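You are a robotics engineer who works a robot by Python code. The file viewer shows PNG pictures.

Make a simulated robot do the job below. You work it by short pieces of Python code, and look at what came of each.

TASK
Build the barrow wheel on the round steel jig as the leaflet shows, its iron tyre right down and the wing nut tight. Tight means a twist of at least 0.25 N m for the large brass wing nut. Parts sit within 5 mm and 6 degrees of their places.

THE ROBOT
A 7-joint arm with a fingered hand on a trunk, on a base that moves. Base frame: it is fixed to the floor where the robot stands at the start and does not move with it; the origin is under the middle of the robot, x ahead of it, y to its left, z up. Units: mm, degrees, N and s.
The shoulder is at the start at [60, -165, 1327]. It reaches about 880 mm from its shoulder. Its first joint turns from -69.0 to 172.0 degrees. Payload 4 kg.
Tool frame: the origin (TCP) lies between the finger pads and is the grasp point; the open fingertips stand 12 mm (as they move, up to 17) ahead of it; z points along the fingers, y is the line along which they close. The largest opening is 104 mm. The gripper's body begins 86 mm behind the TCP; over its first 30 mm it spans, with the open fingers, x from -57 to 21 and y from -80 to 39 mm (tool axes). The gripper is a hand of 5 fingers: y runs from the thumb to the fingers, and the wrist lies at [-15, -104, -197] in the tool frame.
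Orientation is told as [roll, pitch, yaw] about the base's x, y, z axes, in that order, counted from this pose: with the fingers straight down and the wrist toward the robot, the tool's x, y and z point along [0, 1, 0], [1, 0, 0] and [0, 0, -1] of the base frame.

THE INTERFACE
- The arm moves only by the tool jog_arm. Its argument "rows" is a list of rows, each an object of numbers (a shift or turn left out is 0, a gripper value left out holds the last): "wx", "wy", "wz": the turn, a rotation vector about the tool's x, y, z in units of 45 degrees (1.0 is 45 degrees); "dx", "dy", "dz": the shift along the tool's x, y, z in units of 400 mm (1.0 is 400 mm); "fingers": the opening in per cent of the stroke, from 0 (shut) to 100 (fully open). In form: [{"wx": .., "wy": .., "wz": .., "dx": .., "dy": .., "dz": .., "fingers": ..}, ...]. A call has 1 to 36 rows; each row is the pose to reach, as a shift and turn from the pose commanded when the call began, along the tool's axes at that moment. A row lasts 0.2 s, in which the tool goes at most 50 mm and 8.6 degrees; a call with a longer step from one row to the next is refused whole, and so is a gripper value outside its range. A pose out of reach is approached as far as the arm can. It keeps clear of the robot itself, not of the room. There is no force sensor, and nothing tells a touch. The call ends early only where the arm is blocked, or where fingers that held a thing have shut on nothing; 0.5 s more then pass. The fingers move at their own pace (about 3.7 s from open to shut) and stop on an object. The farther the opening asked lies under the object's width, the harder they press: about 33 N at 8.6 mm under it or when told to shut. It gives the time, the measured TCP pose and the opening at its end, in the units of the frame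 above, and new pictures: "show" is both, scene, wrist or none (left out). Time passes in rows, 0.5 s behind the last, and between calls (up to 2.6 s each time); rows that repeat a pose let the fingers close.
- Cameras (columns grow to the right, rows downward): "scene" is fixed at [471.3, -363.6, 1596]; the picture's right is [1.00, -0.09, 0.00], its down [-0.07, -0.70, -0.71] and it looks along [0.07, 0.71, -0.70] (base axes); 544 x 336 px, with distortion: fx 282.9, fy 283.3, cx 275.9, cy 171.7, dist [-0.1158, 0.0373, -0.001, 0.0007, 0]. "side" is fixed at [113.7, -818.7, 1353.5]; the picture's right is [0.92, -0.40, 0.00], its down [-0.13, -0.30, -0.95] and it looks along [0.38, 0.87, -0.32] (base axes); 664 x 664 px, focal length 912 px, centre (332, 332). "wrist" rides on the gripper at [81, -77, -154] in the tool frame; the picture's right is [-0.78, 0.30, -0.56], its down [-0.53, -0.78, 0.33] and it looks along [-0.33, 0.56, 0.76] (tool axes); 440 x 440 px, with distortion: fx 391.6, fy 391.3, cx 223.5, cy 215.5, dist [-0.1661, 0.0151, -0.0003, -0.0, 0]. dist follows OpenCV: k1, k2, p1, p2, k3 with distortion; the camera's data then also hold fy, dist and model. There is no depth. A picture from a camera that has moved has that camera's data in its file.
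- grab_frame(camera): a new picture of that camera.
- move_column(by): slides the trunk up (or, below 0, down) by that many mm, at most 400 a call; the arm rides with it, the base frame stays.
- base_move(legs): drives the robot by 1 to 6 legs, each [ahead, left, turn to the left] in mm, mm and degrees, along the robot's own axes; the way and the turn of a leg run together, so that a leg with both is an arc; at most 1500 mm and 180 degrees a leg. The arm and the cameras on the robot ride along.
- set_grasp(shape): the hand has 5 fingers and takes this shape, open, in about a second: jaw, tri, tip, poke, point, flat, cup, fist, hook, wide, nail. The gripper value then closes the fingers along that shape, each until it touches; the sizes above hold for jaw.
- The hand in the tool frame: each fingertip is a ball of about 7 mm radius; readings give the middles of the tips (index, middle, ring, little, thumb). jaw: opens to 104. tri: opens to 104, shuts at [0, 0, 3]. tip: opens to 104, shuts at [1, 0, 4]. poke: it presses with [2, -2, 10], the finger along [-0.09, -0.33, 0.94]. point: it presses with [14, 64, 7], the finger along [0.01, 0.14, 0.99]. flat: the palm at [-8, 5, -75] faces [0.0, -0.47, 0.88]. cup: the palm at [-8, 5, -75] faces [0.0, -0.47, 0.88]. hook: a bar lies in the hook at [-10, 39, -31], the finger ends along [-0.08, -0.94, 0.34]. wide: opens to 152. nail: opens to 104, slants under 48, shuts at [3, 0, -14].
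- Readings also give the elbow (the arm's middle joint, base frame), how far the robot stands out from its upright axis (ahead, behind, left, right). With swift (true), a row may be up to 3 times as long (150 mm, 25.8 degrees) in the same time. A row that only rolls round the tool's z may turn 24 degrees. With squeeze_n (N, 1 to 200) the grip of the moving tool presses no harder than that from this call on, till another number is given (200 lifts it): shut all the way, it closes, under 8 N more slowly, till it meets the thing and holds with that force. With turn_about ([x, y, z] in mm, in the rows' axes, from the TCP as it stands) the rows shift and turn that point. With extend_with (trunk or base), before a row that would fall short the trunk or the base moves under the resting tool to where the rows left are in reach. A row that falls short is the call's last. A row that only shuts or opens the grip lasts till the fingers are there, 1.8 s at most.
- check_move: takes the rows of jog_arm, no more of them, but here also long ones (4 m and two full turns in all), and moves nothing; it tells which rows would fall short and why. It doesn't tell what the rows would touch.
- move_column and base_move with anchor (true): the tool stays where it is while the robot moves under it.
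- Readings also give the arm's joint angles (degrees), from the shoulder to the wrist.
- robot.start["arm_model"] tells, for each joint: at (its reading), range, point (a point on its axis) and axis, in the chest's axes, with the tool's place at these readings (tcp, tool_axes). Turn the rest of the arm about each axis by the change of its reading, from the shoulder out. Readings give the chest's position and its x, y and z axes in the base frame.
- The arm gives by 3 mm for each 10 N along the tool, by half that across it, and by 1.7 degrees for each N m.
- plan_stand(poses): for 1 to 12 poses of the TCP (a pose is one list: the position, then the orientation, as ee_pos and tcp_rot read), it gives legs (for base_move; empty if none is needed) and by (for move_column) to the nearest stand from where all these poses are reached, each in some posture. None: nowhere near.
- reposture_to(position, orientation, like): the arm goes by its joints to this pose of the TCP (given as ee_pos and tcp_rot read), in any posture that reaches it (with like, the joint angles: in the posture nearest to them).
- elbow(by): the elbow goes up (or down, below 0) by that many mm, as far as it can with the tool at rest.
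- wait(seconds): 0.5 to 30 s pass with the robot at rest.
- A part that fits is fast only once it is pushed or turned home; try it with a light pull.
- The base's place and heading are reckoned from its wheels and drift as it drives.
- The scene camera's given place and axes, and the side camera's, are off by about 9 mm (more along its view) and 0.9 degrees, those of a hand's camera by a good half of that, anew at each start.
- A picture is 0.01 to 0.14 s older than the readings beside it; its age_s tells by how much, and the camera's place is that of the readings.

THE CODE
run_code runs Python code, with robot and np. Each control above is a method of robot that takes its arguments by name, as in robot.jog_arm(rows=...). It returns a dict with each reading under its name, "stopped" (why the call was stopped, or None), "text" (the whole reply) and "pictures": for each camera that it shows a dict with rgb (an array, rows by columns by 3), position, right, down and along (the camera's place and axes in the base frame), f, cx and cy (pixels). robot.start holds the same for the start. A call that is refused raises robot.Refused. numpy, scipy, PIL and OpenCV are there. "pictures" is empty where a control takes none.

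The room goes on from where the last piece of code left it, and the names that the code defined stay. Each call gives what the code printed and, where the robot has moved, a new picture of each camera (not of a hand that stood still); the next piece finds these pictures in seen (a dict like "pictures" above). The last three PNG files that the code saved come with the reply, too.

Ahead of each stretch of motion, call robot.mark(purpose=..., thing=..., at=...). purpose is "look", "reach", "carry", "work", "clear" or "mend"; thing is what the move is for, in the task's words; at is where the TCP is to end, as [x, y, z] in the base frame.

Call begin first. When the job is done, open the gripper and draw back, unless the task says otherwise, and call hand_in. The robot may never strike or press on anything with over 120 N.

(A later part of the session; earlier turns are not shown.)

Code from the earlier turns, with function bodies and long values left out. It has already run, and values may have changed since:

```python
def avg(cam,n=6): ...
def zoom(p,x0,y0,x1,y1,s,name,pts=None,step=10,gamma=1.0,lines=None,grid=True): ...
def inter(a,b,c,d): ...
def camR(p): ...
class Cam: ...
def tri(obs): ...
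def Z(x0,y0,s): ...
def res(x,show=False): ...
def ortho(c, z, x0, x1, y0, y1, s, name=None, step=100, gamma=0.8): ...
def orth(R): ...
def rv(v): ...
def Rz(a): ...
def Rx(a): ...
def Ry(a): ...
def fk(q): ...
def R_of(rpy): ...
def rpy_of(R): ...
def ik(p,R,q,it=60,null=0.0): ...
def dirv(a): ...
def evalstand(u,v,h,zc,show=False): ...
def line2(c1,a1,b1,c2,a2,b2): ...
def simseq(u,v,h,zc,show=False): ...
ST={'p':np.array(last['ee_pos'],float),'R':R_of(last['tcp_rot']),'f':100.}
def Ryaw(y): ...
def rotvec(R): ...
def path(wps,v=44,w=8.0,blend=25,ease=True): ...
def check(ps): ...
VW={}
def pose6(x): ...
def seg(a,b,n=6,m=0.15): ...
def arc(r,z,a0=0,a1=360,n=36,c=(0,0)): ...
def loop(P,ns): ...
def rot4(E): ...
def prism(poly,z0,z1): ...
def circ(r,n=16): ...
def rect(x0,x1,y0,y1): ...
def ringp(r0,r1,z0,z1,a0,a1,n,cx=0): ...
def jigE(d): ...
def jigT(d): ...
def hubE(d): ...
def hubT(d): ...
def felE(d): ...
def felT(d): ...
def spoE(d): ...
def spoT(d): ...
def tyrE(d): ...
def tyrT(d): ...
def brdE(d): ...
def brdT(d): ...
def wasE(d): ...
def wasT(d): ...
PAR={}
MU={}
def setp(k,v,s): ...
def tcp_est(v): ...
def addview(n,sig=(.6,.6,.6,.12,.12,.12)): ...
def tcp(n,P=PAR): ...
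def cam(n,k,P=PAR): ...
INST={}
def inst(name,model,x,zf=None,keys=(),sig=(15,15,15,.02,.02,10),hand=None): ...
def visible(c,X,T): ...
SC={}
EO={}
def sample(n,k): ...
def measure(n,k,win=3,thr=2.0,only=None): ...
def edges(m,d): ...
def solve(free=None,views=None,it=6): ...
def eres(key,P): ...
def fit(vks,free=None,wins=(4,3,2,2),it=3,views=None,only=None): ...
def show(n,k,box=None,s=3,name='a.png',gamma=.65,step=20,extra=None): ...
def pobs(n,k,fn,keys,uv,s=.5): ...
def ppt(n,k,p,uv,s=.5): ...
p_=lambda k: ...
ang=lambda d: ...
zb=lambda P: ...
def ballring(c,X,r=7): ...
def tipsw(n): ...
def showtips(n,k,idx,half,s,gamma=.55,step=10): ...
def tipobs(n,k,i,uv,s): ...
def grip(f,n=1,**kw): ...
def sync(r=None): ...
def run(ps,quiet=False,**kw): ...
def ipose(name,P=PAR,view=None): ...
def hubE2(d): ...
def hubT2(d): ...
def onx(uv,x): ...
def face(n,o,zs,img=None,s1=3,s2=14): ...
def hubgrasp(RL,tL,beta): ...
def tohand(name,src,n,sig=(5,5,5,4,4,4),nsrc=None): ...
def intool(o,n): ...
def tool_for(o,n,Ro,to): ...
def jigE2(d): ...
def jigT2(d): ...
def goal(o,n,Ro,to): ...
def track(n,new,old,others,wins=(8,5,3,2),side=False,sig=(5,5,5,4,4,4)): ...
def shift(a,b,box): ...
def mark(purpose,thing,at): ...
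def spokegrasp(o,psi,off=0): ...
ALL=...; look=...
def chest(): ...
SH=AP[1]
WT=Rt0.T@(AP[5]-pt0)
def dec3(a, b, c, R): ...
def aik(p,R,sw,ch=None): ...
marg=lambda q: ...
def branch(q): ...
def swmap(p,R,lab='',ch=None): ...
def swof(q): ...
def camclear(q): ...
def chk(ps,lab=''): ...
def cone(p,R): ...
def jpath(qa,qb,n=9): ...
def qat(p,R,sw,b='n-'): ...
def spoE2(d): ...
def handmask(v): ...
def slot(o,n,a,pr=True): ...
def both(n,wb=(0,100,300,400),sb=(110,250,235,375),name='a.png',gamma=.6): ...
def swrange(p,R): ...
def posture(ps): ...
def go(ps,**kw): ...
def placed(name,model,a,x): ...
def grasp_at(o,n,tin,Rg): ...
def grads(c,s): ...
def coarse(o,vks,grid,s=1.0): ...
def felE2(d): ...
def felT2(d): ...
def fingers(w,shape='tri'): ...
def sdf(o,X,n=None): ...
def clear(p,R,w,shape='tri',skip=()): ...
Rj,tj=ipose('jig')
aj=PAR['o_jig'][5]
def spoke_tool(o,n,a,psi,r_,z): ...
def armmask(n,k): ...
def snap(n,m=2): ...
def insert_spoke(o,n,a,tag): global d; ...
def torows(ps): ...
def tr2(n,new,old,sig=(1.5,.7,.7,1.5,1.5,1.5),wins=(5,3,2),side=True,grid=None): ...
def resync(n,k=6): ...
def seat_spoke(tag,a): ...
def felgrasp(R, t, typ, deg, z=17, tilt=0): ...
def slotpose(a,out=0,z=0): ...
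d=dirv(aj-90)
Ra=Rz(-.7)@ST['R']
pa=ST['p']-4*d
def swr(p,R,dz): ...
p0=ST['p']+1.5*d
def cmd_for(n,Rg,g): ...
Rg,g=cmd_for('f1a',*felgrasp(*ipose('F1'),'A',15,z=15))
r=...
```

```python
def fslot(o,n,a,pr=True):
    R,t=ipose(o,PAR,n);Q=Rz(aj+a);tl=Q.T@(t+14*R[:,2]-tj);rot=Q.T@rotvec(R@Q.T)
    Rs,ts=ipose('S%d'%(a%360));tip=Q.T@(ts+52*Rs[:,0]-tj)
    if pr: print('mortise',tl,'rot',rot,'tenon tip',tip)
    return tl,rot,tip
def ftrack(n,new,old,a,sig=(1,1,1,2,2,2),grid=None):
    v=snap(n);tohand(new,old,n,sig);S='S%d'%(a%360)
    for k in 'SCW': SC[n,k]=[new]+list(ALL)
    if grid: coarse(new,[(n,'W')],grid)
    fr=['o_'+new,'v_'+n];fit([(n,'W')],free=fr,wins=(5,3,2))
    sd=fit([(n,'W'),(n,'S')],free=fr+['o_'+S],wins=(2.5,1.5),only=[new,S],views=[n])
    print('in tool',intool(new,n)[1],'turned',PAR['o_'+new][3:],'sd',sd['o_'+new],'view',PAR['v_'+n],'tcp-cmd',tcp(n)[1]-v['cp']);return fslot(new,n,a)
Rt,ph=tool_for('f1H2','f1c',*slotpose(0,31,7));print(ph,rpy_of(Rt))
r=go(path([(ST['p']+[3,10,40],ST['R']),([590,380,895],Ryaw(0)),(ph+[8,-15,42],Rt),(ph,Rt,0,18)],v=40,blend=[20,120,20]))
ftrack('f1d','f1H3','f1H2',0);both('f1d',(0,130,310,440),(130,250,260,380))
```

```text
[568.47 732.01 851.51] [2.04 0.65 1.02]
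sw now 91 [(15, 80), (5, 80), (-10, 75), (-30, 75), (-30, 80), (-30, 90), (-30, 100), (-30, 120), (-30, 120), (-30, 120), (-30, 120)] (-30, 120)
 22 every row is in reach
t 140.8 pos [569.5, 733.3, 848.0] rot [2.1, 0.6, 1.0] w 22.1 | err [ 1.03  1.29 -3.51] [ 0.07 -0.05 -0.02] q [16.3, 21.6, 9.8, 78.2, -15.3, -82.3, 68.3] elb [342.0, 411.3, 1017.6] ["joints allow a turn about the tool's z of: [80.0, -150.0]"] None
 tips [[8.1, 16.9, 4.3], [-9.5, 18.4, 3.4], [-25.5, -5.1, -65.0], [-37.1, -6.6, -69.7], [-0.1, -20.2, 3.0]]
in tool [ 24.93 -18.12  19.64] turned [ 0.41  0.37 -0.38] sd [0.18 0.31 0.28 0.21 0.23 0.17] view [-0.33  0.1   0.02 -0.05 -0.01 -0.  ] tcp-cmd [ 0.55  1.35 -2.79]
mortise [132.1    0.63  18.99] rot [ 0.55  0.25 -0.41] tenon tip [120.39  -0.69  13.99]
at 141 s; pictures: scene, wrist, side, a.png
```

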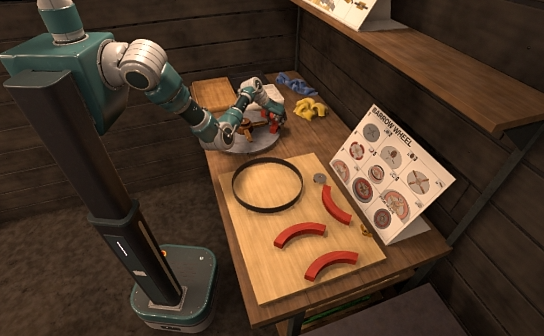

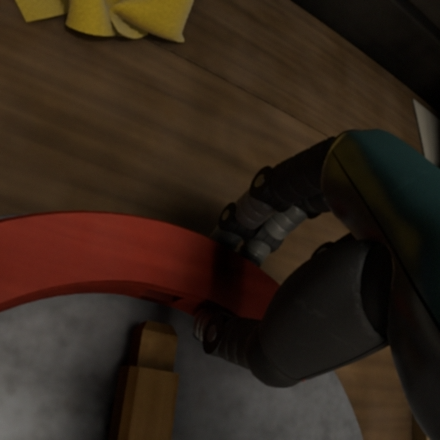

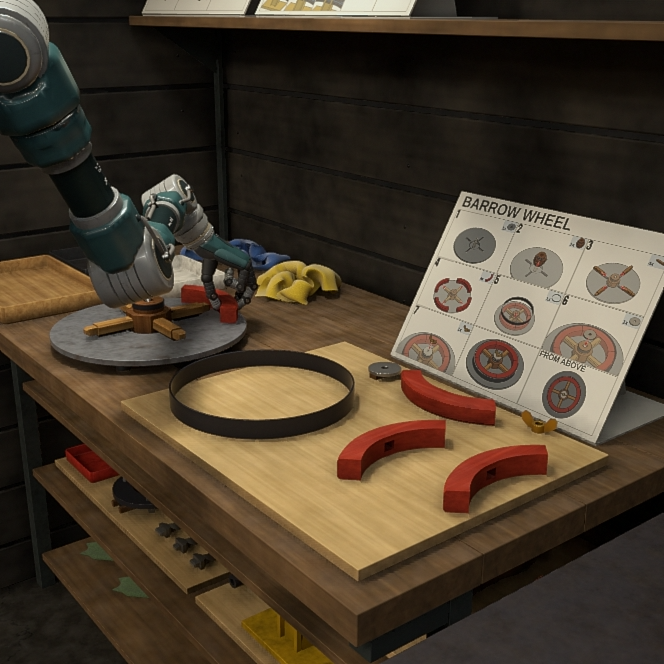

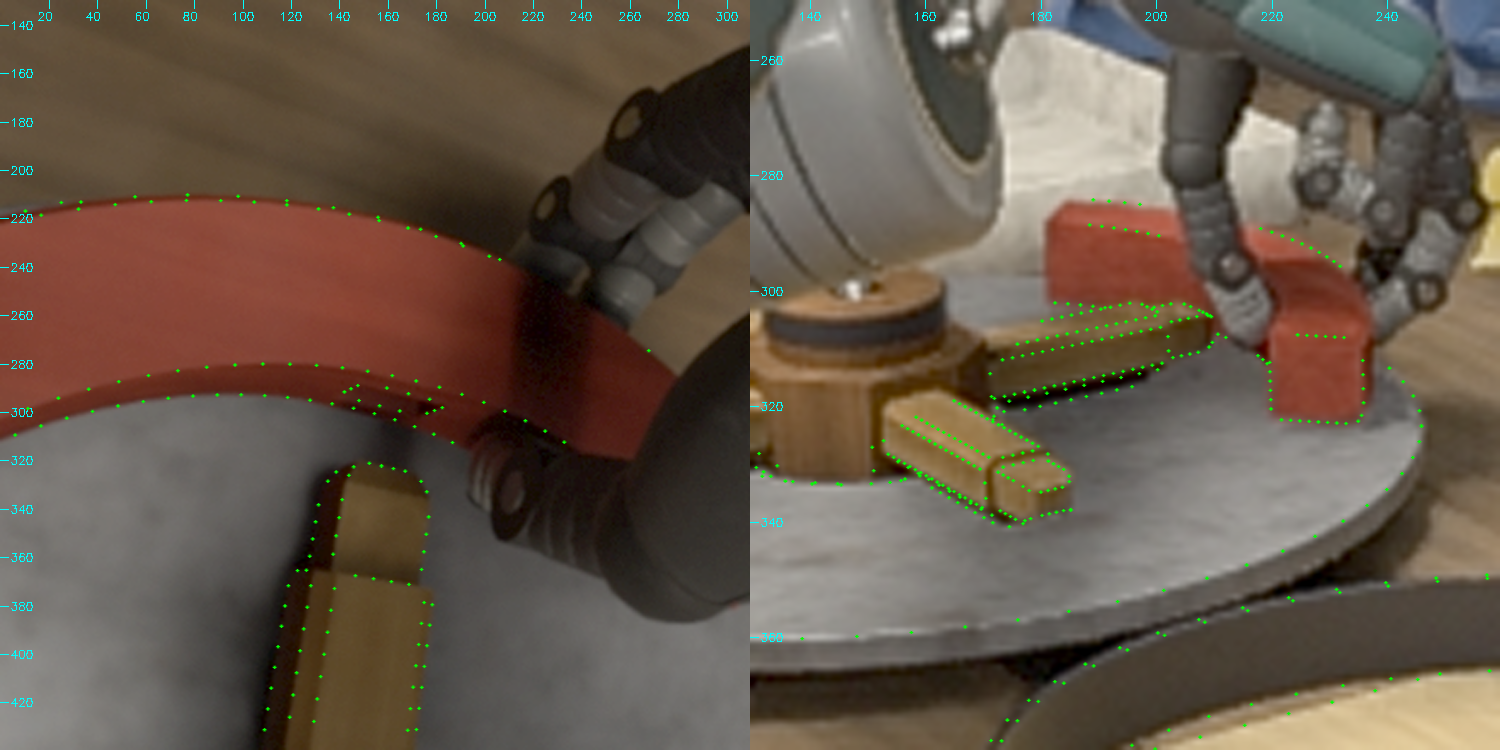

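```python
def fgoal(o,n,a,r_,lat,z=0.):
    Q=Rz(aj+a);return goal(o,n,Q,tj+Q@np.array([r_,lat,z]))
def fel_start(tag,a):
    global d,pa,Ra
    d=dirv(aj+a);tl,rot,tip=fslot(tag+'H3',tag+'d',a,False)
    pa,Ra=fgoal(tag+'H3',tag+'d',a,123.5,tip[1],0.1)
    run(path([(pa+2*d,Ra,0,6),(pa,Ra,0,4)],blend=2),quiet=True)
    tl,rot,tip=ftrack(tag+'e',tag+'H4',tag+'H3',a,sig=(.6,.6,.7,1,1,1))
    if abs(tl[1]-tip[1])>2.2 or abs(tl[2]-14)>1.8: return False
    pa,Ra=fgoal(tag+'H4',tag+'e',a,121.5,tip[1],0.1)
    mark('work','felloe',pa-21.5*d)
    run(path([(pa,Ra,0,4),(pa-10.5*d,Ra,0,4)],blend=1),quiet=True)
    tl,rot,tip=ftrack(tag+'f',tag+'H5',tag+'H4',a,sig=(2,1,.7,1,1,4),grid={0:np.arange(-3,3.1,.5),5:np.arange(-4,4.1,1.)})
    return tl[0]<113.3 and abs(rot[2])<2.5
def fel_home(tag,a):
    run(path([(pa-23.5*d,Ra,0,4)]),quiet=True)
    return ftrack(tag+'g',tag+'H6',tag+'H5',a,sig=(2,1,.7,1,1,4),grid={0:np.arange(-3,3.1,.5),5:np.arange(-4,4.1,1.)})
ok=fel_start('f1',0);print(ok)
if ok: fel_home('f1',0)
both(list(VW)[-1],(0,130,310,440),(130,250,260,380))
```

```text
t 141.5 pos [560.6, 728.9, 844.5] rot [1.5, 0.2, 1.3] w 22.0 | err [-0.07  0.24 -2.45] [-0.06 -0.07 -0.13] q [15.2, 21.0, 9.3, 79.6, -16.2, -82.9, 68.6] elb [338.6, 406.7, 1018.6] ["joints allow a turn about the tool's z of: [80.0, -160.0]"] None
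in tool [ 24.73 -17.98  19.46] turned [-0.32 -0.26 -0.08] sd [0.16 0.25 0.25 0.19 0.23 0.15] view [-0.02 -0.26  0.2  -0.03  0.02  0.04] tcp-cmd [-0.07  0.28 -1.72]
mortise [122.66  -1.71  15.24] rot [-0.54 -0.22 -0.07] tenon tip [120.66  -0.76  13.94]
t 142.6 pos [550.0, 725.9, 844.4] rot [2.1, 0.6, 1.6] w 22.0 | err [ 0.78 -0.6  -1.09] [ 0.07 -0.01  0.1 ] q [14.0, 20.1, 9.3, 81.7, -16.3, -83.6, 69.0] elb [332.4, 401.1, 1013.3] ["joints allow a turn about the tool's z of: [90.0, -160.0]"] None
in tool [ 24.79 -17.85  19.52] turned [ 0.01 -0.34  0.04] sd [0.19 0.37 0.26 0.22 0.25 0.22] view [ 0.44  0.24 -0.05  0.02  0.    0.02] tcp-cmd [ 0.24 -0.12 -1.07]
mortise [111.21  -1.19  14.75] rot [ 0.01 -0.29  0.1 ] tenon tip [120.51  -0.79  14.06]
True
t 143.9 pos [538.1, 723.3, 845.1] rot [2.0, 0.6, 1.3] w 22.0 | err [ 1.43  0.21 -0.39] [-0.03 -0.01 -0.2 ] q [12.5, 19.9, 8.1, 84.3, -16.4, -85.4, 70.4] elb [333.6, 392.4, 1008.8] ["joints allow a turn about the tool's z of: [100.0, -180.0]"] None
in tool [ 26.12 -16.39  19.97] turned [-0.5   0.18 -2.05] sd [0.18 0.45 0.26 0.26 0.26 0.27] view [ 0.34 -0.26 -0.1  -0.   -0.    0.04] tcp-cmd [ 0.93 -0.39 -0.3 ]
mortise [100.76  -0.52  15.06] rot [-0.49  0.06 -2.18] tenon tip [119.89  -0.52  14.07]
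at 144 s; pictures: scene, wrist, side, a.png
```

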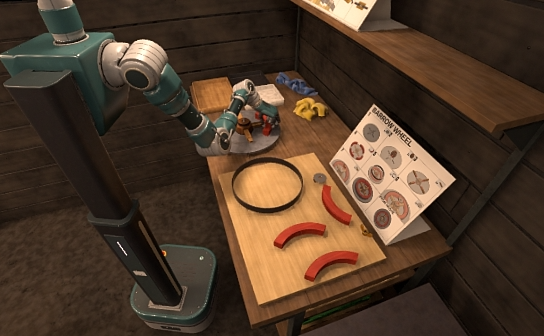

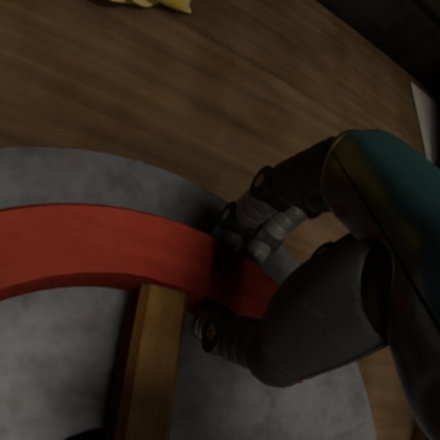

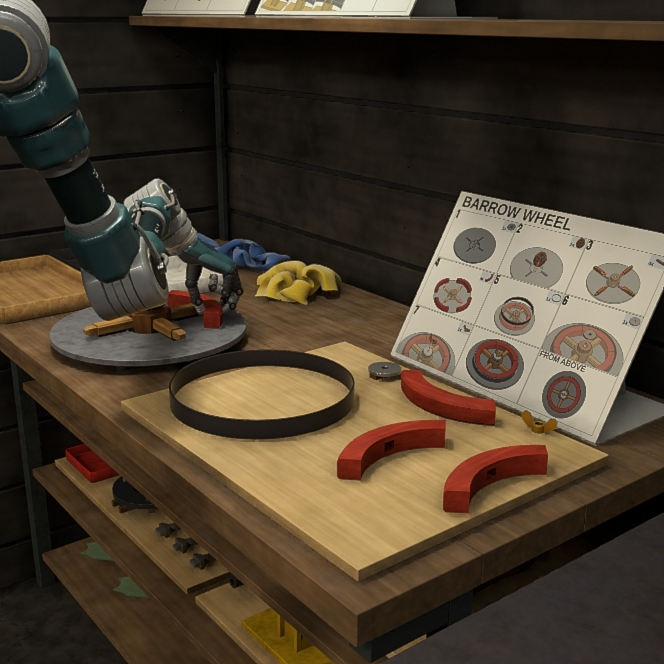

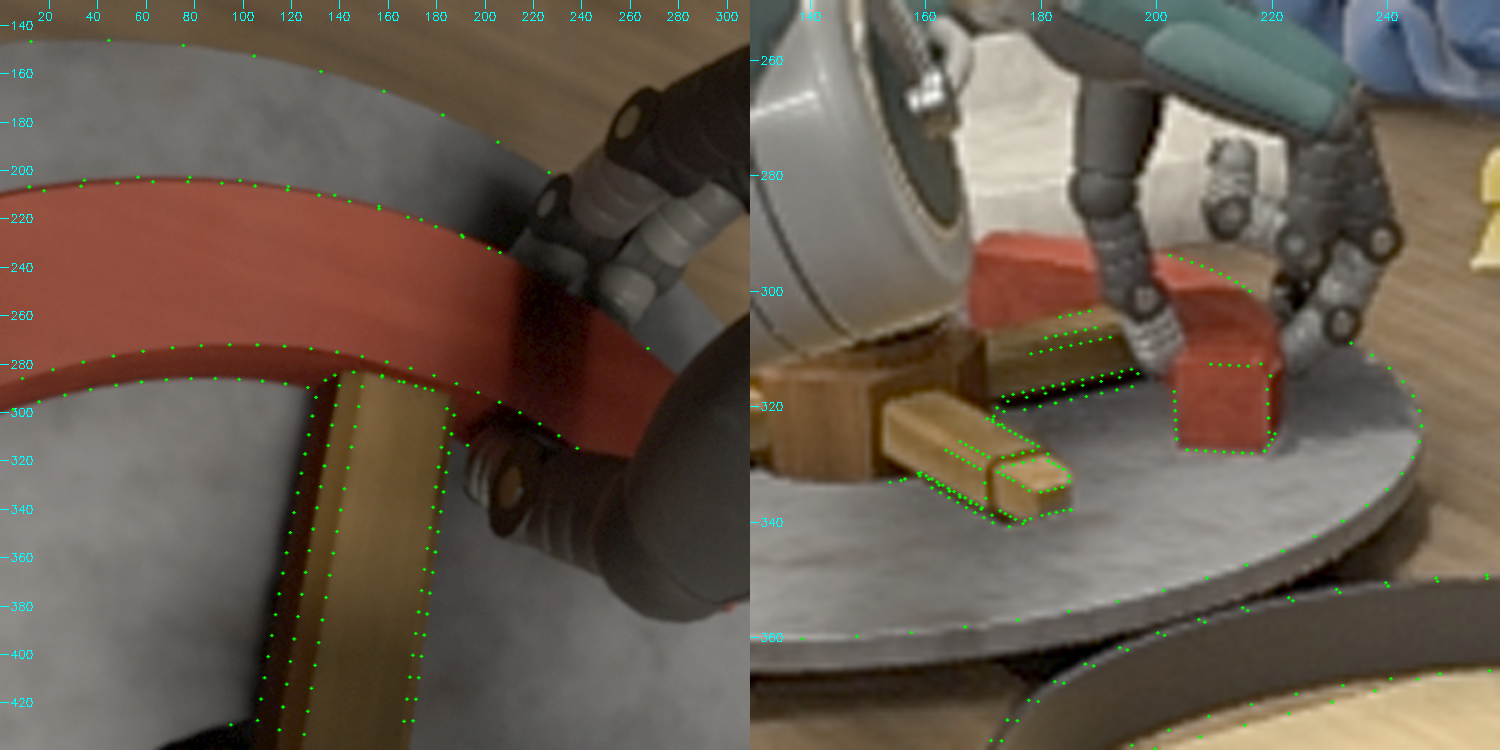

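```python
m=tj+100.7*d;D=Rz(1.2);pn=m+D@(ST['p']+1.2*d-m)-[0,0,.6]
r=run([(pn,D@ST['R'],0)],quiet=True)
tl,rot,tip=ftrack('f1h','f1H7','f1H6',0,sig=(2,1,.7,1,1,4),grid={0:np.arange(-3,3.1,.5),5:np.arange(-4,4.1,1.)})
```

```text
t 144.4 pos [538.0, 722.1, 846.4] rot [1.8, 0.3, 2.6] w 22.0 | err [-0.38 -1.68  1.51] [-0.22 -0.32 -0.1 ] q [12.3, 20.3, 7.9, 84.3, -15.8, -84.7, 69.5] elb [330.4, 391.1, 1009.6] ["joints allow a turn about the tool's z of: [100.0, -170.0]"] None
in tool [ 26.16 -16.71  19.77] turned [0.41 0.19 0.5 ] sd [0.22 0.72 0.27 0.27 0.26 0.42] view [ 0.39  0.83 -0.7   0.04 -0.02 -0.06] tcp-cmd [-0.54 -0.48  0.27]
mortise [100.23  -0.24  15.13] rot [-0.21 -0.04 -0.44] tenon tip [119.71  -0.49  14.07]
at 144 s; pictures: scene, wrist, side
```

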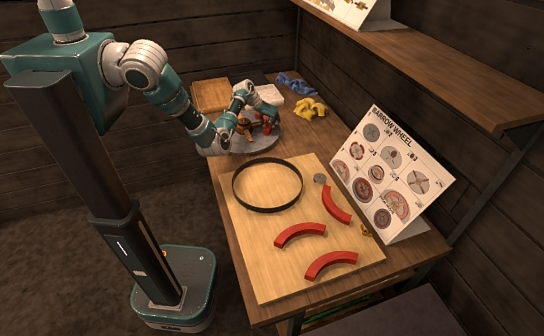

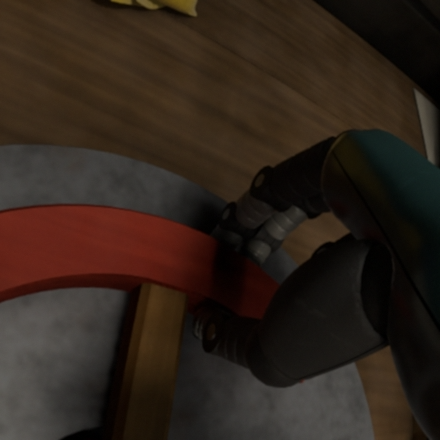

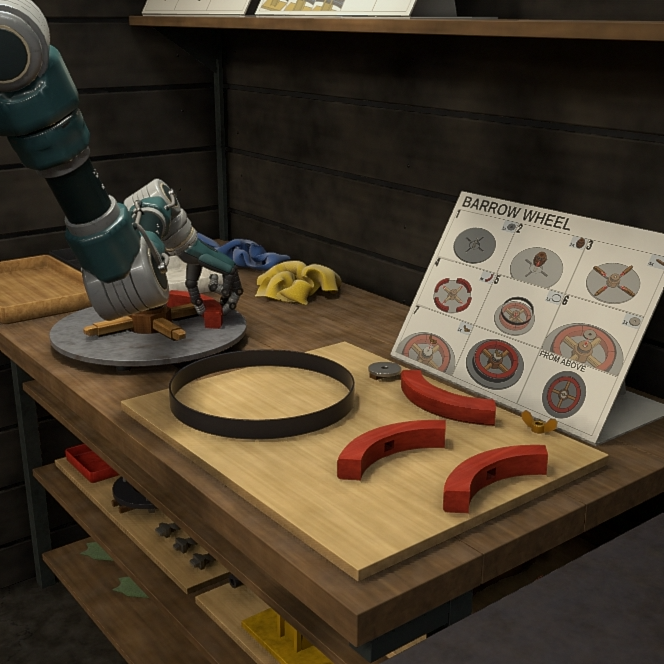

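```python
def fel_release(a):
    mark('clear','felloe',ST['p']+[0,0,50])
    run([(ST['p'],ST['R'],39)],quiet=True);placed('G%d'%(a%360),'fel',a,[100.5,0,0])
fel_release(0)
Rg,g=felgrasp(*ipose('F2'),'B',20,z=15)
mark('reach','felloe',g)
r=go(path([(ST['p']+[0,0,50],ST['R']),([610,450,895],Ryaw(-25),46),(g+[0,25,65],Rg),(g+[0,0,38],Rg)],blend=[22,120,22]))
look('f2a');print(PAR['o_F2'],PAR['fel'])
fit([('f2a','S'),('f2a','C')],free=['o_G0'],wins=(3,2),only=['G0'],views=['f2a']);print(PAR['o_G0'])
both('f2a',(0,0,440,440),(110,250,260,380))
```

```text
t 145.9 pos [537.0, 724.2, 844.6] rot [2.0, 0.5, 2.8] w 41.3 | err [-1.38  0.42 -0.29] [-0.03 -0.11  0.1 ] q [12.5, 20.2, 8.0, 84.1, -15.6, -84.4, 69.4] elb [330.4, 391.1, 1009.6] ["joints allow a turn about the tool's z of: [100.0, -170.0]"] None
sw now 21 [(-30, 120), (-30, 120), (-30, 120), (-30, 120), (-30, 120), (-30, 120), (-30, 115), (-30, 105), (-30, 100), (-30, 95), (-30, 90), (-30, 85), (-30, 80), (-30, 80), (-30, 80), (-30, 80), (-30, 80)] (-30, 80)
 17 every row is in reach
t 150.4 pos [568.2, 130.6, 868.2] rot [0.1, 0.0, -53.9] w 47.3 | err [ 0.36 -0.93 -3.4 ] [ 0.06 -0.08  0.23] q [-39.0, -1.0, 72.0, 112.5, 1.2, -84.9, 73.1] elb [185.8, 112.8, 1046.1] ["joints allow a turn about the tool's z of: [160.0, -250.0]"] None
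 tips [[9.0, 31.7, 3.5], [-9.3, 31.2, 3.8], [-24.5, -6.8, -55.7], [-36.7, -7.8, -62.3], [-0.2, -32.6, 3.6]]
view [-1.04  0.25  0.67  0.05  0.11 -0.06] tcp-cmd [-0.12 -0.36 -2.67] M [-3.19  1.54  4.33 -0.57  0.46  0.02]
[607.74 135.42  -0.01  -0.01  -0.02 105.92] [101.26 130.37  27.71  44.63   2.48   4.13]
[100.64   1.73   0.11  -0.06  -0.02  -1.11]
at 150 s; pictures: scene, wrist, side, a.png
```

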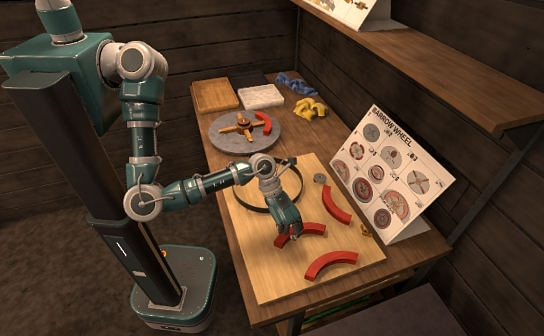

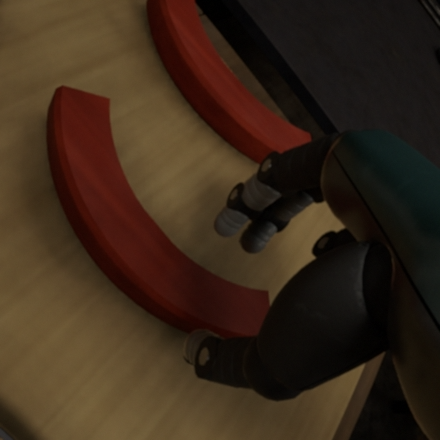

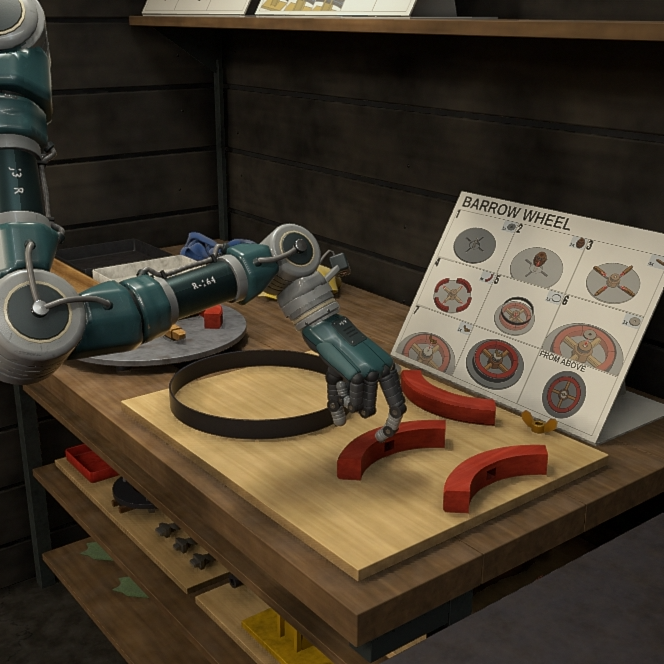

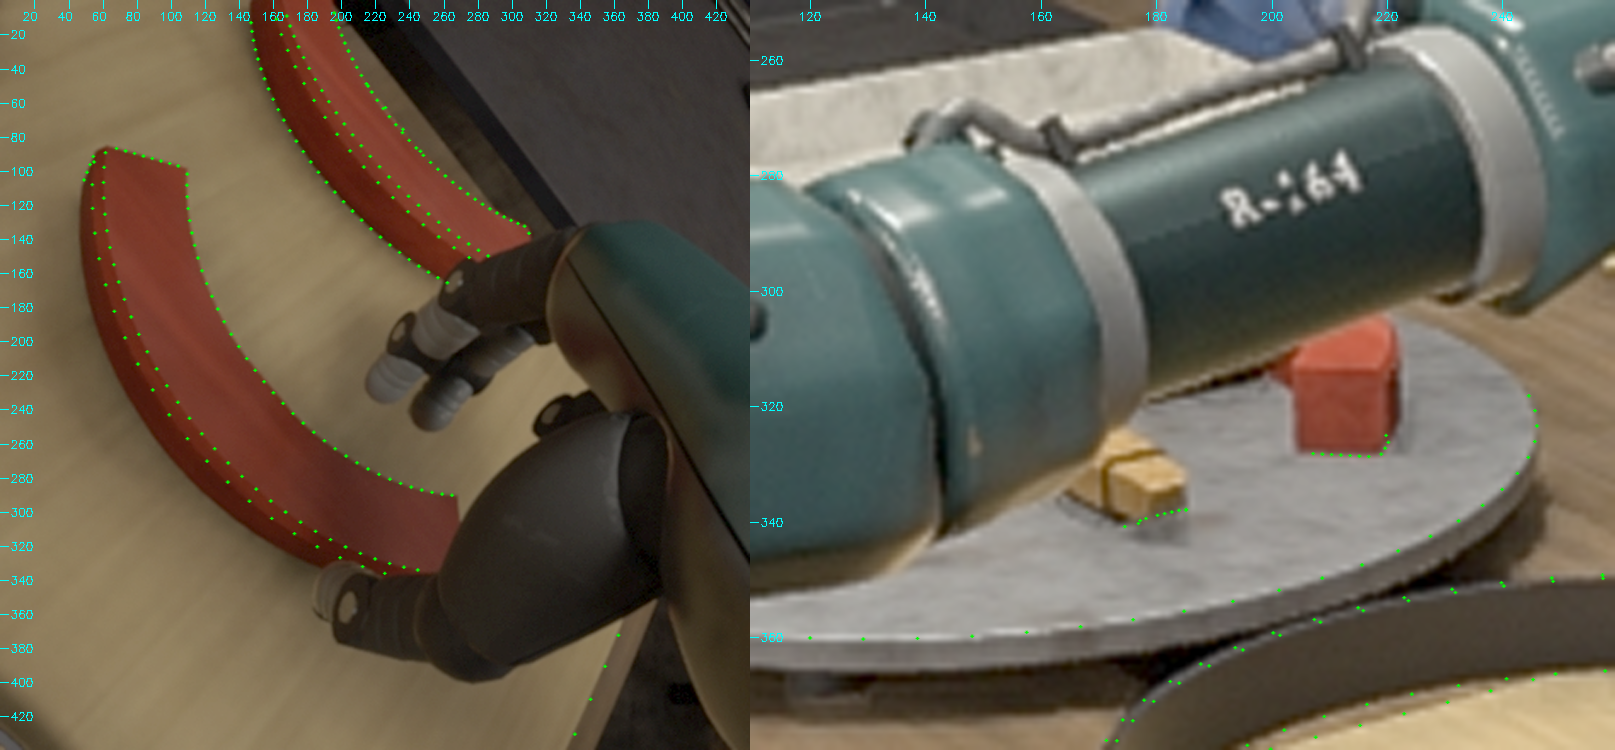

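```python
PAR['o_G0']=MU['o_G0'].copy()
for k in list(EO):
    if k[0]=='f2a' and k[1]!='W': del EO[k]
Rg,g=cmd_for('f2a',*felgrasp(*ipose('F2'),'B',20,z=15));dz=float(g[2]-ST['p'][2]);print(g-ST['p'])
r=robot.move_column(by=dz);last=r;ST['p']=ST['p']+[0,0,dz];print(r['ee_pos'],r['chest position'])
def fel_pick(tag,o,ps):
    r=run(ps,squeeze_n=18);ALL.remove(o)
    tr2(tag+'b',tag+'H',o,sig=(1.5,1.5,.5,1,1,2),grid={0:np.arange(-3,3.1,.5),5:np.arange(-4,4.1,1.)});print(ipose(tag+'H',PAR,tag+'b')[1]-ipose(o)[1])
    return 20<r['gripper_width']<29
def fel_lift(tag):
    r=run(path([(ST['p']+[0,2,18],ST['R'],0,9)]),quiet=True)
    tr2(tag+'c',tag+'H2',tag+'H',sig=(1,1,2,5,5,2),grid={2:np.arange(-6,1,.5),3:np.arange(-8,2,1.),4:np.arange(-3,7,1.)});R,t=ipose(tag+'H2',PAR,tag+'c');print(t,R[2])
if fel_pick('f2','F2',[(g,Rg,40),(g,Rg,0)]):
    mark('carry','felloe',felgrasp(*slotpose(90),'B',20,z=15)[1]);fel_lift('f2')
both(list(VW)[-1],(0,30,330,360),(320,370,460,500))
```

```text
[  0.23   0.18 -35.87]
[567.5, 131.2, 832.0] [32.2, 281.6, 1280.4]
t 153.3 pos [568.8, 131.0, 832.4] rot [0.1, -0.1, -53.9] w 25.4 | err [ 0.73 -0.72 -3.33] [ 0.1  -0.1   0.28] q [-39.4, -0.7, 71.7, 112.5, 1.5, -85.0, 73.6] elb [186.7, 109.8, 1012.4] ["joints allow a turn about the tool's z of: [160.0, -250.0]"] None
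 tips [[7.9, 19.2, 3.4], [-8.5, 19.1, 4.0], [-24.0, -7.3, -60.0], [-35.7, -7.9, -67.3], [1.0, -20.9, 2.0]]
in tool [34.08 19.85 18.21] turned [-0.05  0.04 -0.02] sd [0.25 0.16 0.26 0.14 0.24 0.12] view [-0.09 -0.35  0.26  0.09  0.03 -0.03] tcp-cmd [ 0.55 -0.72 -2.53]
[ 0.16 -0.41  0.14]
t 154.4 pos [569.2, 133.1, 853.1] rot [0.1, 0.0, -53.9] w 25.0 | err [ 1.13 -0.62 -0.63] [ 0.18 -0.04  0.28] q [-40.0, 0.0, 73.0, 115.2, 2.8, -88.3, 72.8] elb [191.1, 108.0, 1014.5] ["joints allow a turn about the tool's z of: [160.0, -250.0]"] None
in tool [33.73 19.63 21.14] turned [-3.31  1.07  0.58] sd [0.24 0.17 0.25 0.15 0.25 0.12] view [-0.46 -0.14  0.32  0.07  0.15 -0.  ] tcp-cmd [ 1.02 -0.11 -0.82]
[607.89 137.56 831.72] [0.   0.06 1.  ]
at 154 s; pictures: scene, wrist, side, a.png
```

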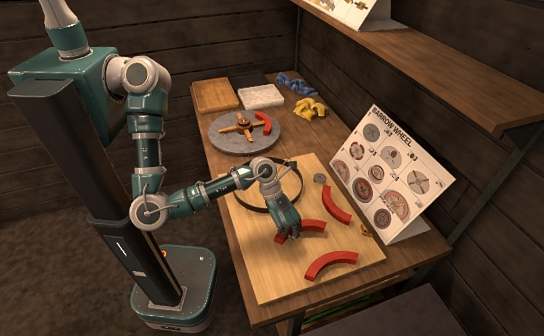

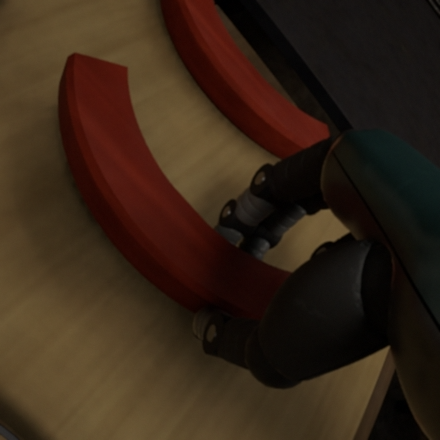

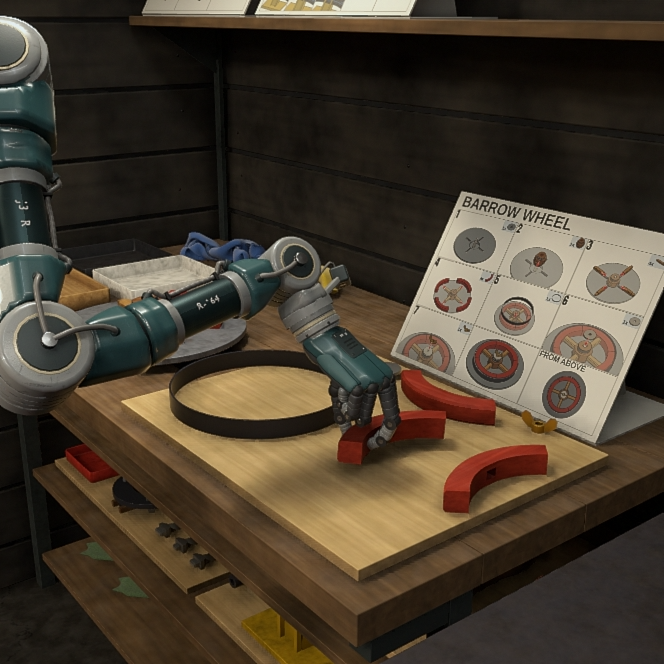

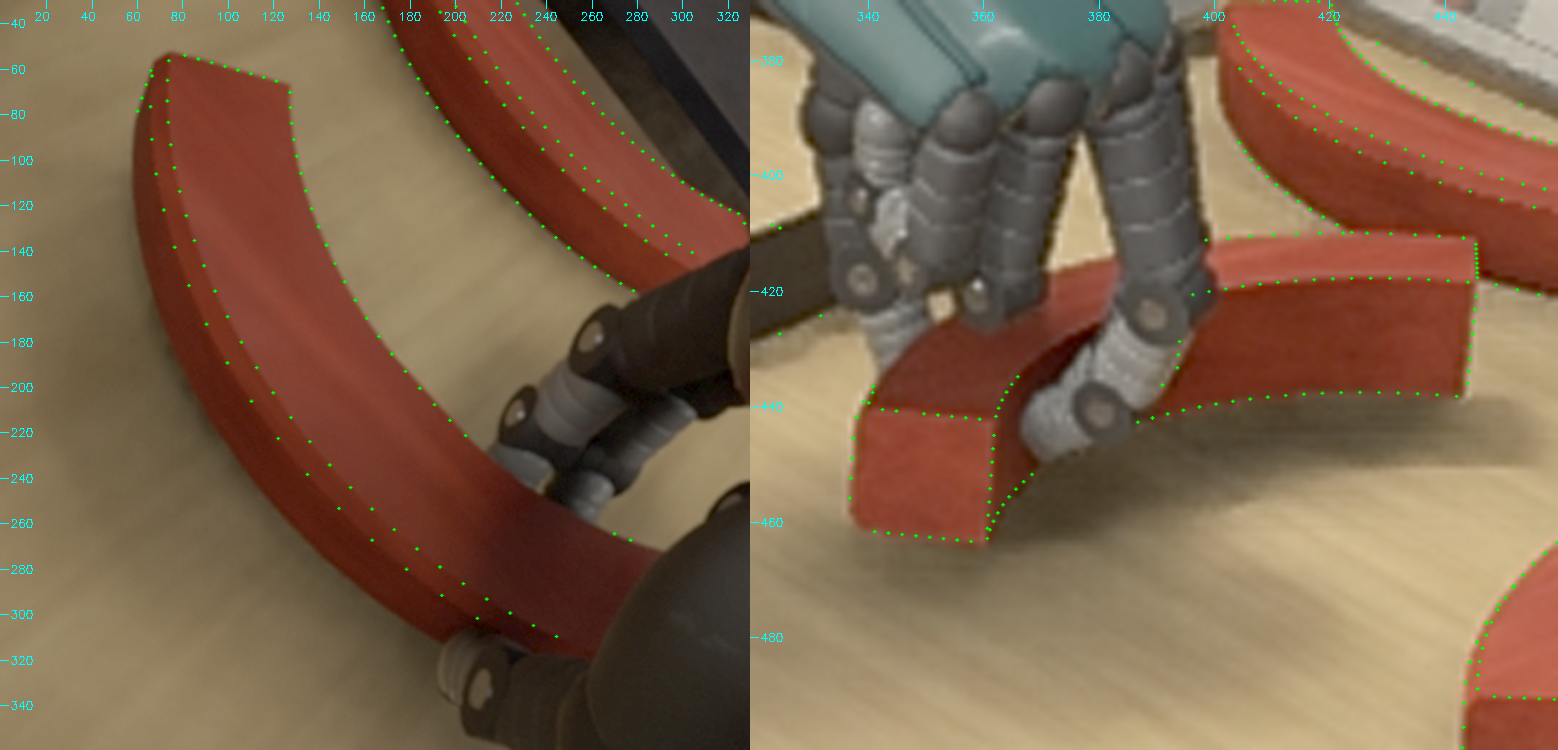

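```python
Rt,ph=tool_for('f2H2','f2c',*slotpose(90,32,8));print(ph,rpy_of(Rt))
def heldclear(o,n,ps):
    Ri,ti=intool(o,n);E=edges(INST[o]['m'],PAR[INST[o]['m']])[:,:3]@Ri.T+ti;out={}
    Q=[(ST['p'],ST['R'],0)]+ps
    for (p,R,_),(p2,R2,_) in zip(Q[:-1],Q[1:]):
        for s in (.33,.66,1):
            X=(E@R.T+p)*(1-s)+(E@R2.T+p2)*s
            for k in ALL: out[k]=min(out.get(k,99),sdf(k,X).min())
    return {k:round(float(v),1) for k,v in out.items() if v<25}
ps=path([(ST['p']+[3,10,45],ST['R']),([600,520,925],Rz(15)@Rt),(ph+[25,0,72],Rt),(ph,Rt,0,20)],v=40,blend=[20,150,25]);print(heldclear('f2H2','f2c',ps))
r=go(ps)
ftrack('f2d','f2H3','f2H2',90);both('f2d',(0,0,440,440),(60,240,200,380))
```

```text
[348.31 847.23 851.89] [  3.48  -1.12 -55.28]
{'hubJ': 18.2, 'S90': 10.6, 'G0': 16.5}
sw now 50 [(-30, 75), (-30, 75), (-30, 80), (-30, 85), (-30, 95), (-30, 105), (-30, 115), (-30, 120), (-30, 120), (-30, 120), (-30, 120), (-30, 120), (-30, 120)] (-30, 120)
 25 every row is in reach
t 160.8 pos [346.8, 846.1, 846.6] rot [3.6, -1.0, -55.1] w 25.1 | err [-1.51 -1.13 -5.29] [ 0.17 -0.03  0.18] q [51.9, -4.0, 7.2, 34.1, -37.5, -110.5, 133.6] elb [216.8, 599.7, 1087.3] ["joints allow a turn about the tool's z of: [10.0, -260.0]"] None
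 tips [[9.0, 19.1, 4.9], [-7.1, 19.3, 3.5], [-25.6, -4.0, -65.8], [-36.9, -5.7, -70.0], [0.0, -21.3, 2.6]]
in tool [33.33 19.14 19.93] turned [-0.75 -0.24 -0.83] sd [0.23 0.22 0.22 0.16 0.29 0.17] view [-0.24  0.27 -0.19  0.04  0.01 -0.06] tcp-cmd [-1.08 -0.78 -5.8 ]
mortise [132.05   1.69  17.34] rot [ 0.63  0.2  -0.73] tenon tip [119.17  -1.55  14.09]
at 161 s; pictures: scene, wrist, side, a.png
```

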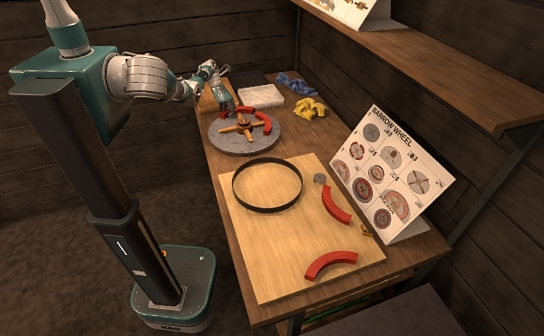

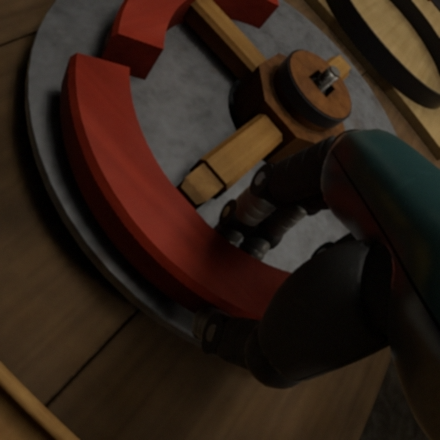

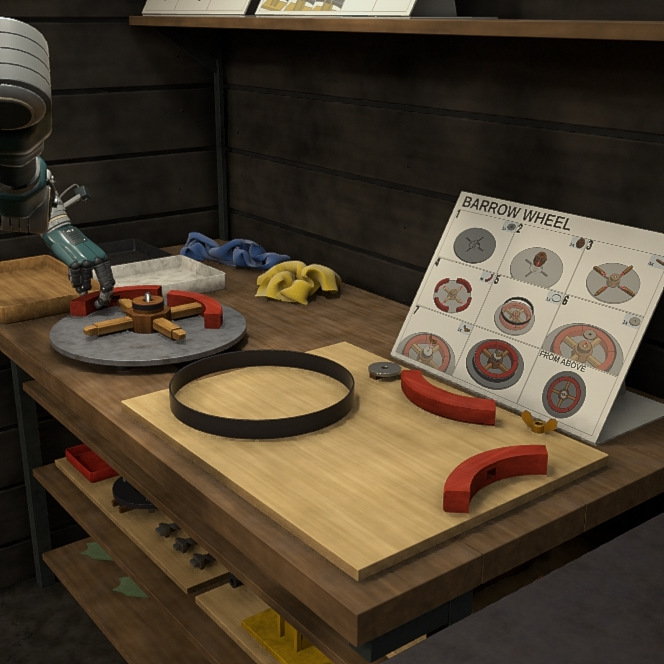

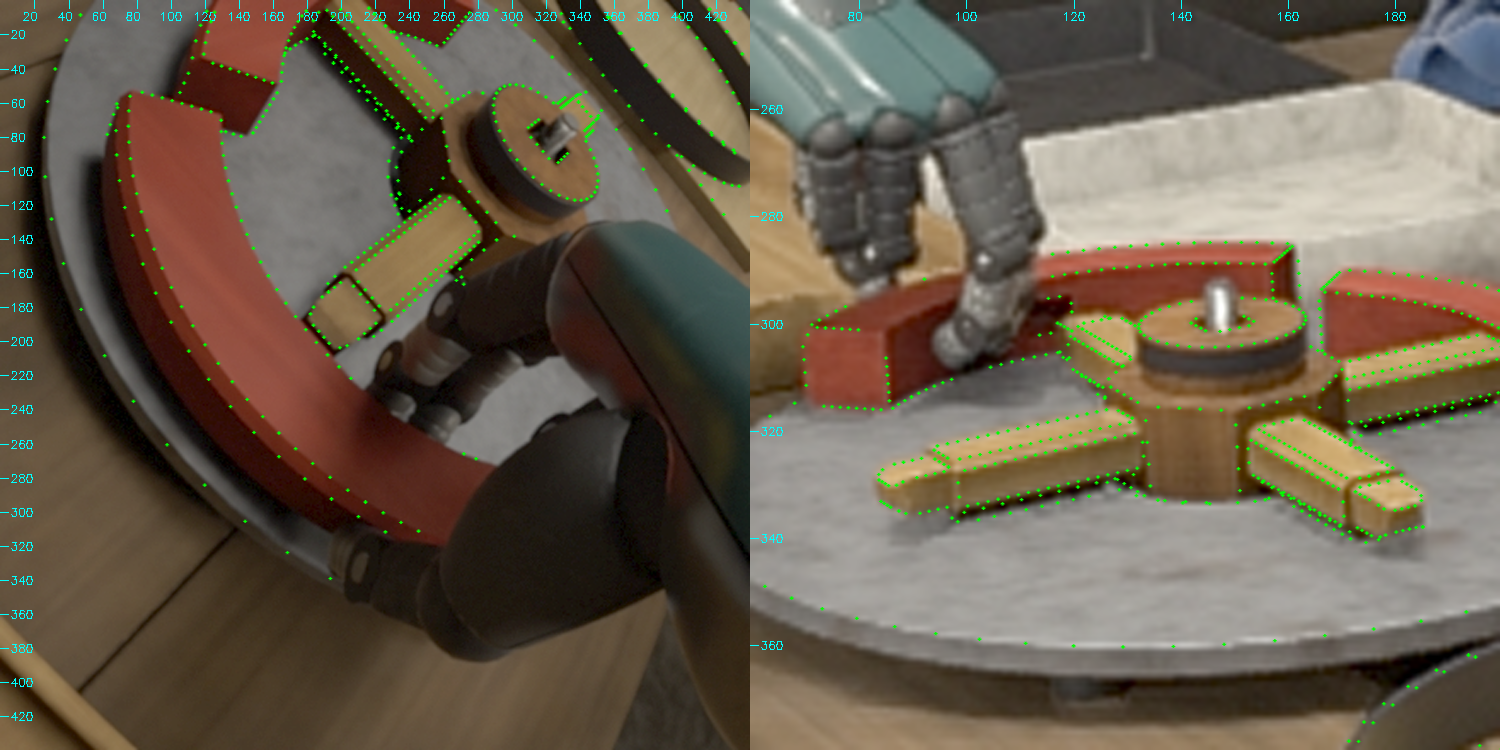

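```python
resync('f2d')
def fel_home(tag,a):
    pb,Rb=fgoal(tag+'H5',tag+'f',a,99.3,0,0.1)
    run(path([(pb,Rb,0,4)]),quiet=True)
    return ftrack(tag+'g',tag+'H6',tag+'H5',a,sig=(2,1,.7,1,1,4),grid={0:np.arange(-3,3.1,.5),5:np.arange(-4,4.1,1.)})
ok=fel_start('f2',90);print(ok)
if ok: fel_home('f2',90)
both(list(VW)[-1],(30,0,400,370),(60,240,200,380))
```

```text
resync [ 0.04 -0.12  0.16]
t 161.6 pos [351.3, 838.0, 844.6] rot [3.8, -1.3, -54.6] w 25.1 | err [-1.33 -0.53  2.16] [-0.36  0.3  -0.21] q [49.0, -2.6, 3.2, 38.7, -34.2, -112.4, 132.8] elb [223.0, 592.6, 1071.5] ["joints allow a turn about the tool's z of: [20.0, -270.0]"] None
in tool [33.69 19.65 20.58] turned [ 0.08  0.01 -0.23] sd [0.19 0.19 0.17 0.15 0.26 0.16] view [ 0.54  0.55 -0.81  0.03 -0.02 -0.02] tcp-cmd [-1.02  0.04  1.37]
mortise [123.28  -1.09  14.72] rot [ 0.21  0.34 -0.44] tenon tip [119.27  -1.63  14.11]
t 162.9 pos [356.7, 824.7, 844.2] rot [4.4, -1.2, -54.1] w 25.1 | err [ 0.3  -1.79  2.49] [-0.32 -0.01 -0.14] q [44.8, -1.3, 0.4, 46.3, -32.4, -115.0, 131.1] elb [225.3, 574.1, 1053.8] ["joints allow a turn about the tool's z of: [40.0, -290.0]"] None
in tool [33.63 19.99 21.15] turned [-0.42 -0.14 -0.19] sd [0.19 0.19 0.15 0.15 0.27 0.16] view [ 0.39  0.54 -0.36  0.05 -0.07  0.01] tcp-cmd [ 0.04 -0.7   2.3 ]
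mortise [109.79  -2.68  14.75] rot [-0.05  0.32 -0.11] tenon tip [119.49  -1.93  14.16]
True
t 163.9 pos [356.9, 815.5, 844.6] rot [4.6, -0.7, -53.9] w 24.2 | err [ 0.32 -0.06  3.46] [-0.09 -0.02 -0.05] q [41.8, -2.7, 3.8, 51.8, -36.6, -115.6, 128.1] elb [217.9, 563.8, 1042.7] ["joints allow a turn about the tool's z of: [50.0, -320.0]"] None
in tool [33.45 20.16 21.46] turned [ 0.14  0.01 -0.87] sd [0.2  0.21 0.15 0.15 0.27 0.17] view [ 0.26  0.04  0.12 -0.02 -0.04 -0.23] tcp-cmd [0.53 0.54 2.83]
mortise [100.02  -0.68  14.29] rot [-0.13 -0.33 -1.04] tenon tip [118.64  -0.03  13.98]
at 164 s; pictures: scene, wrist, side, a.png
```

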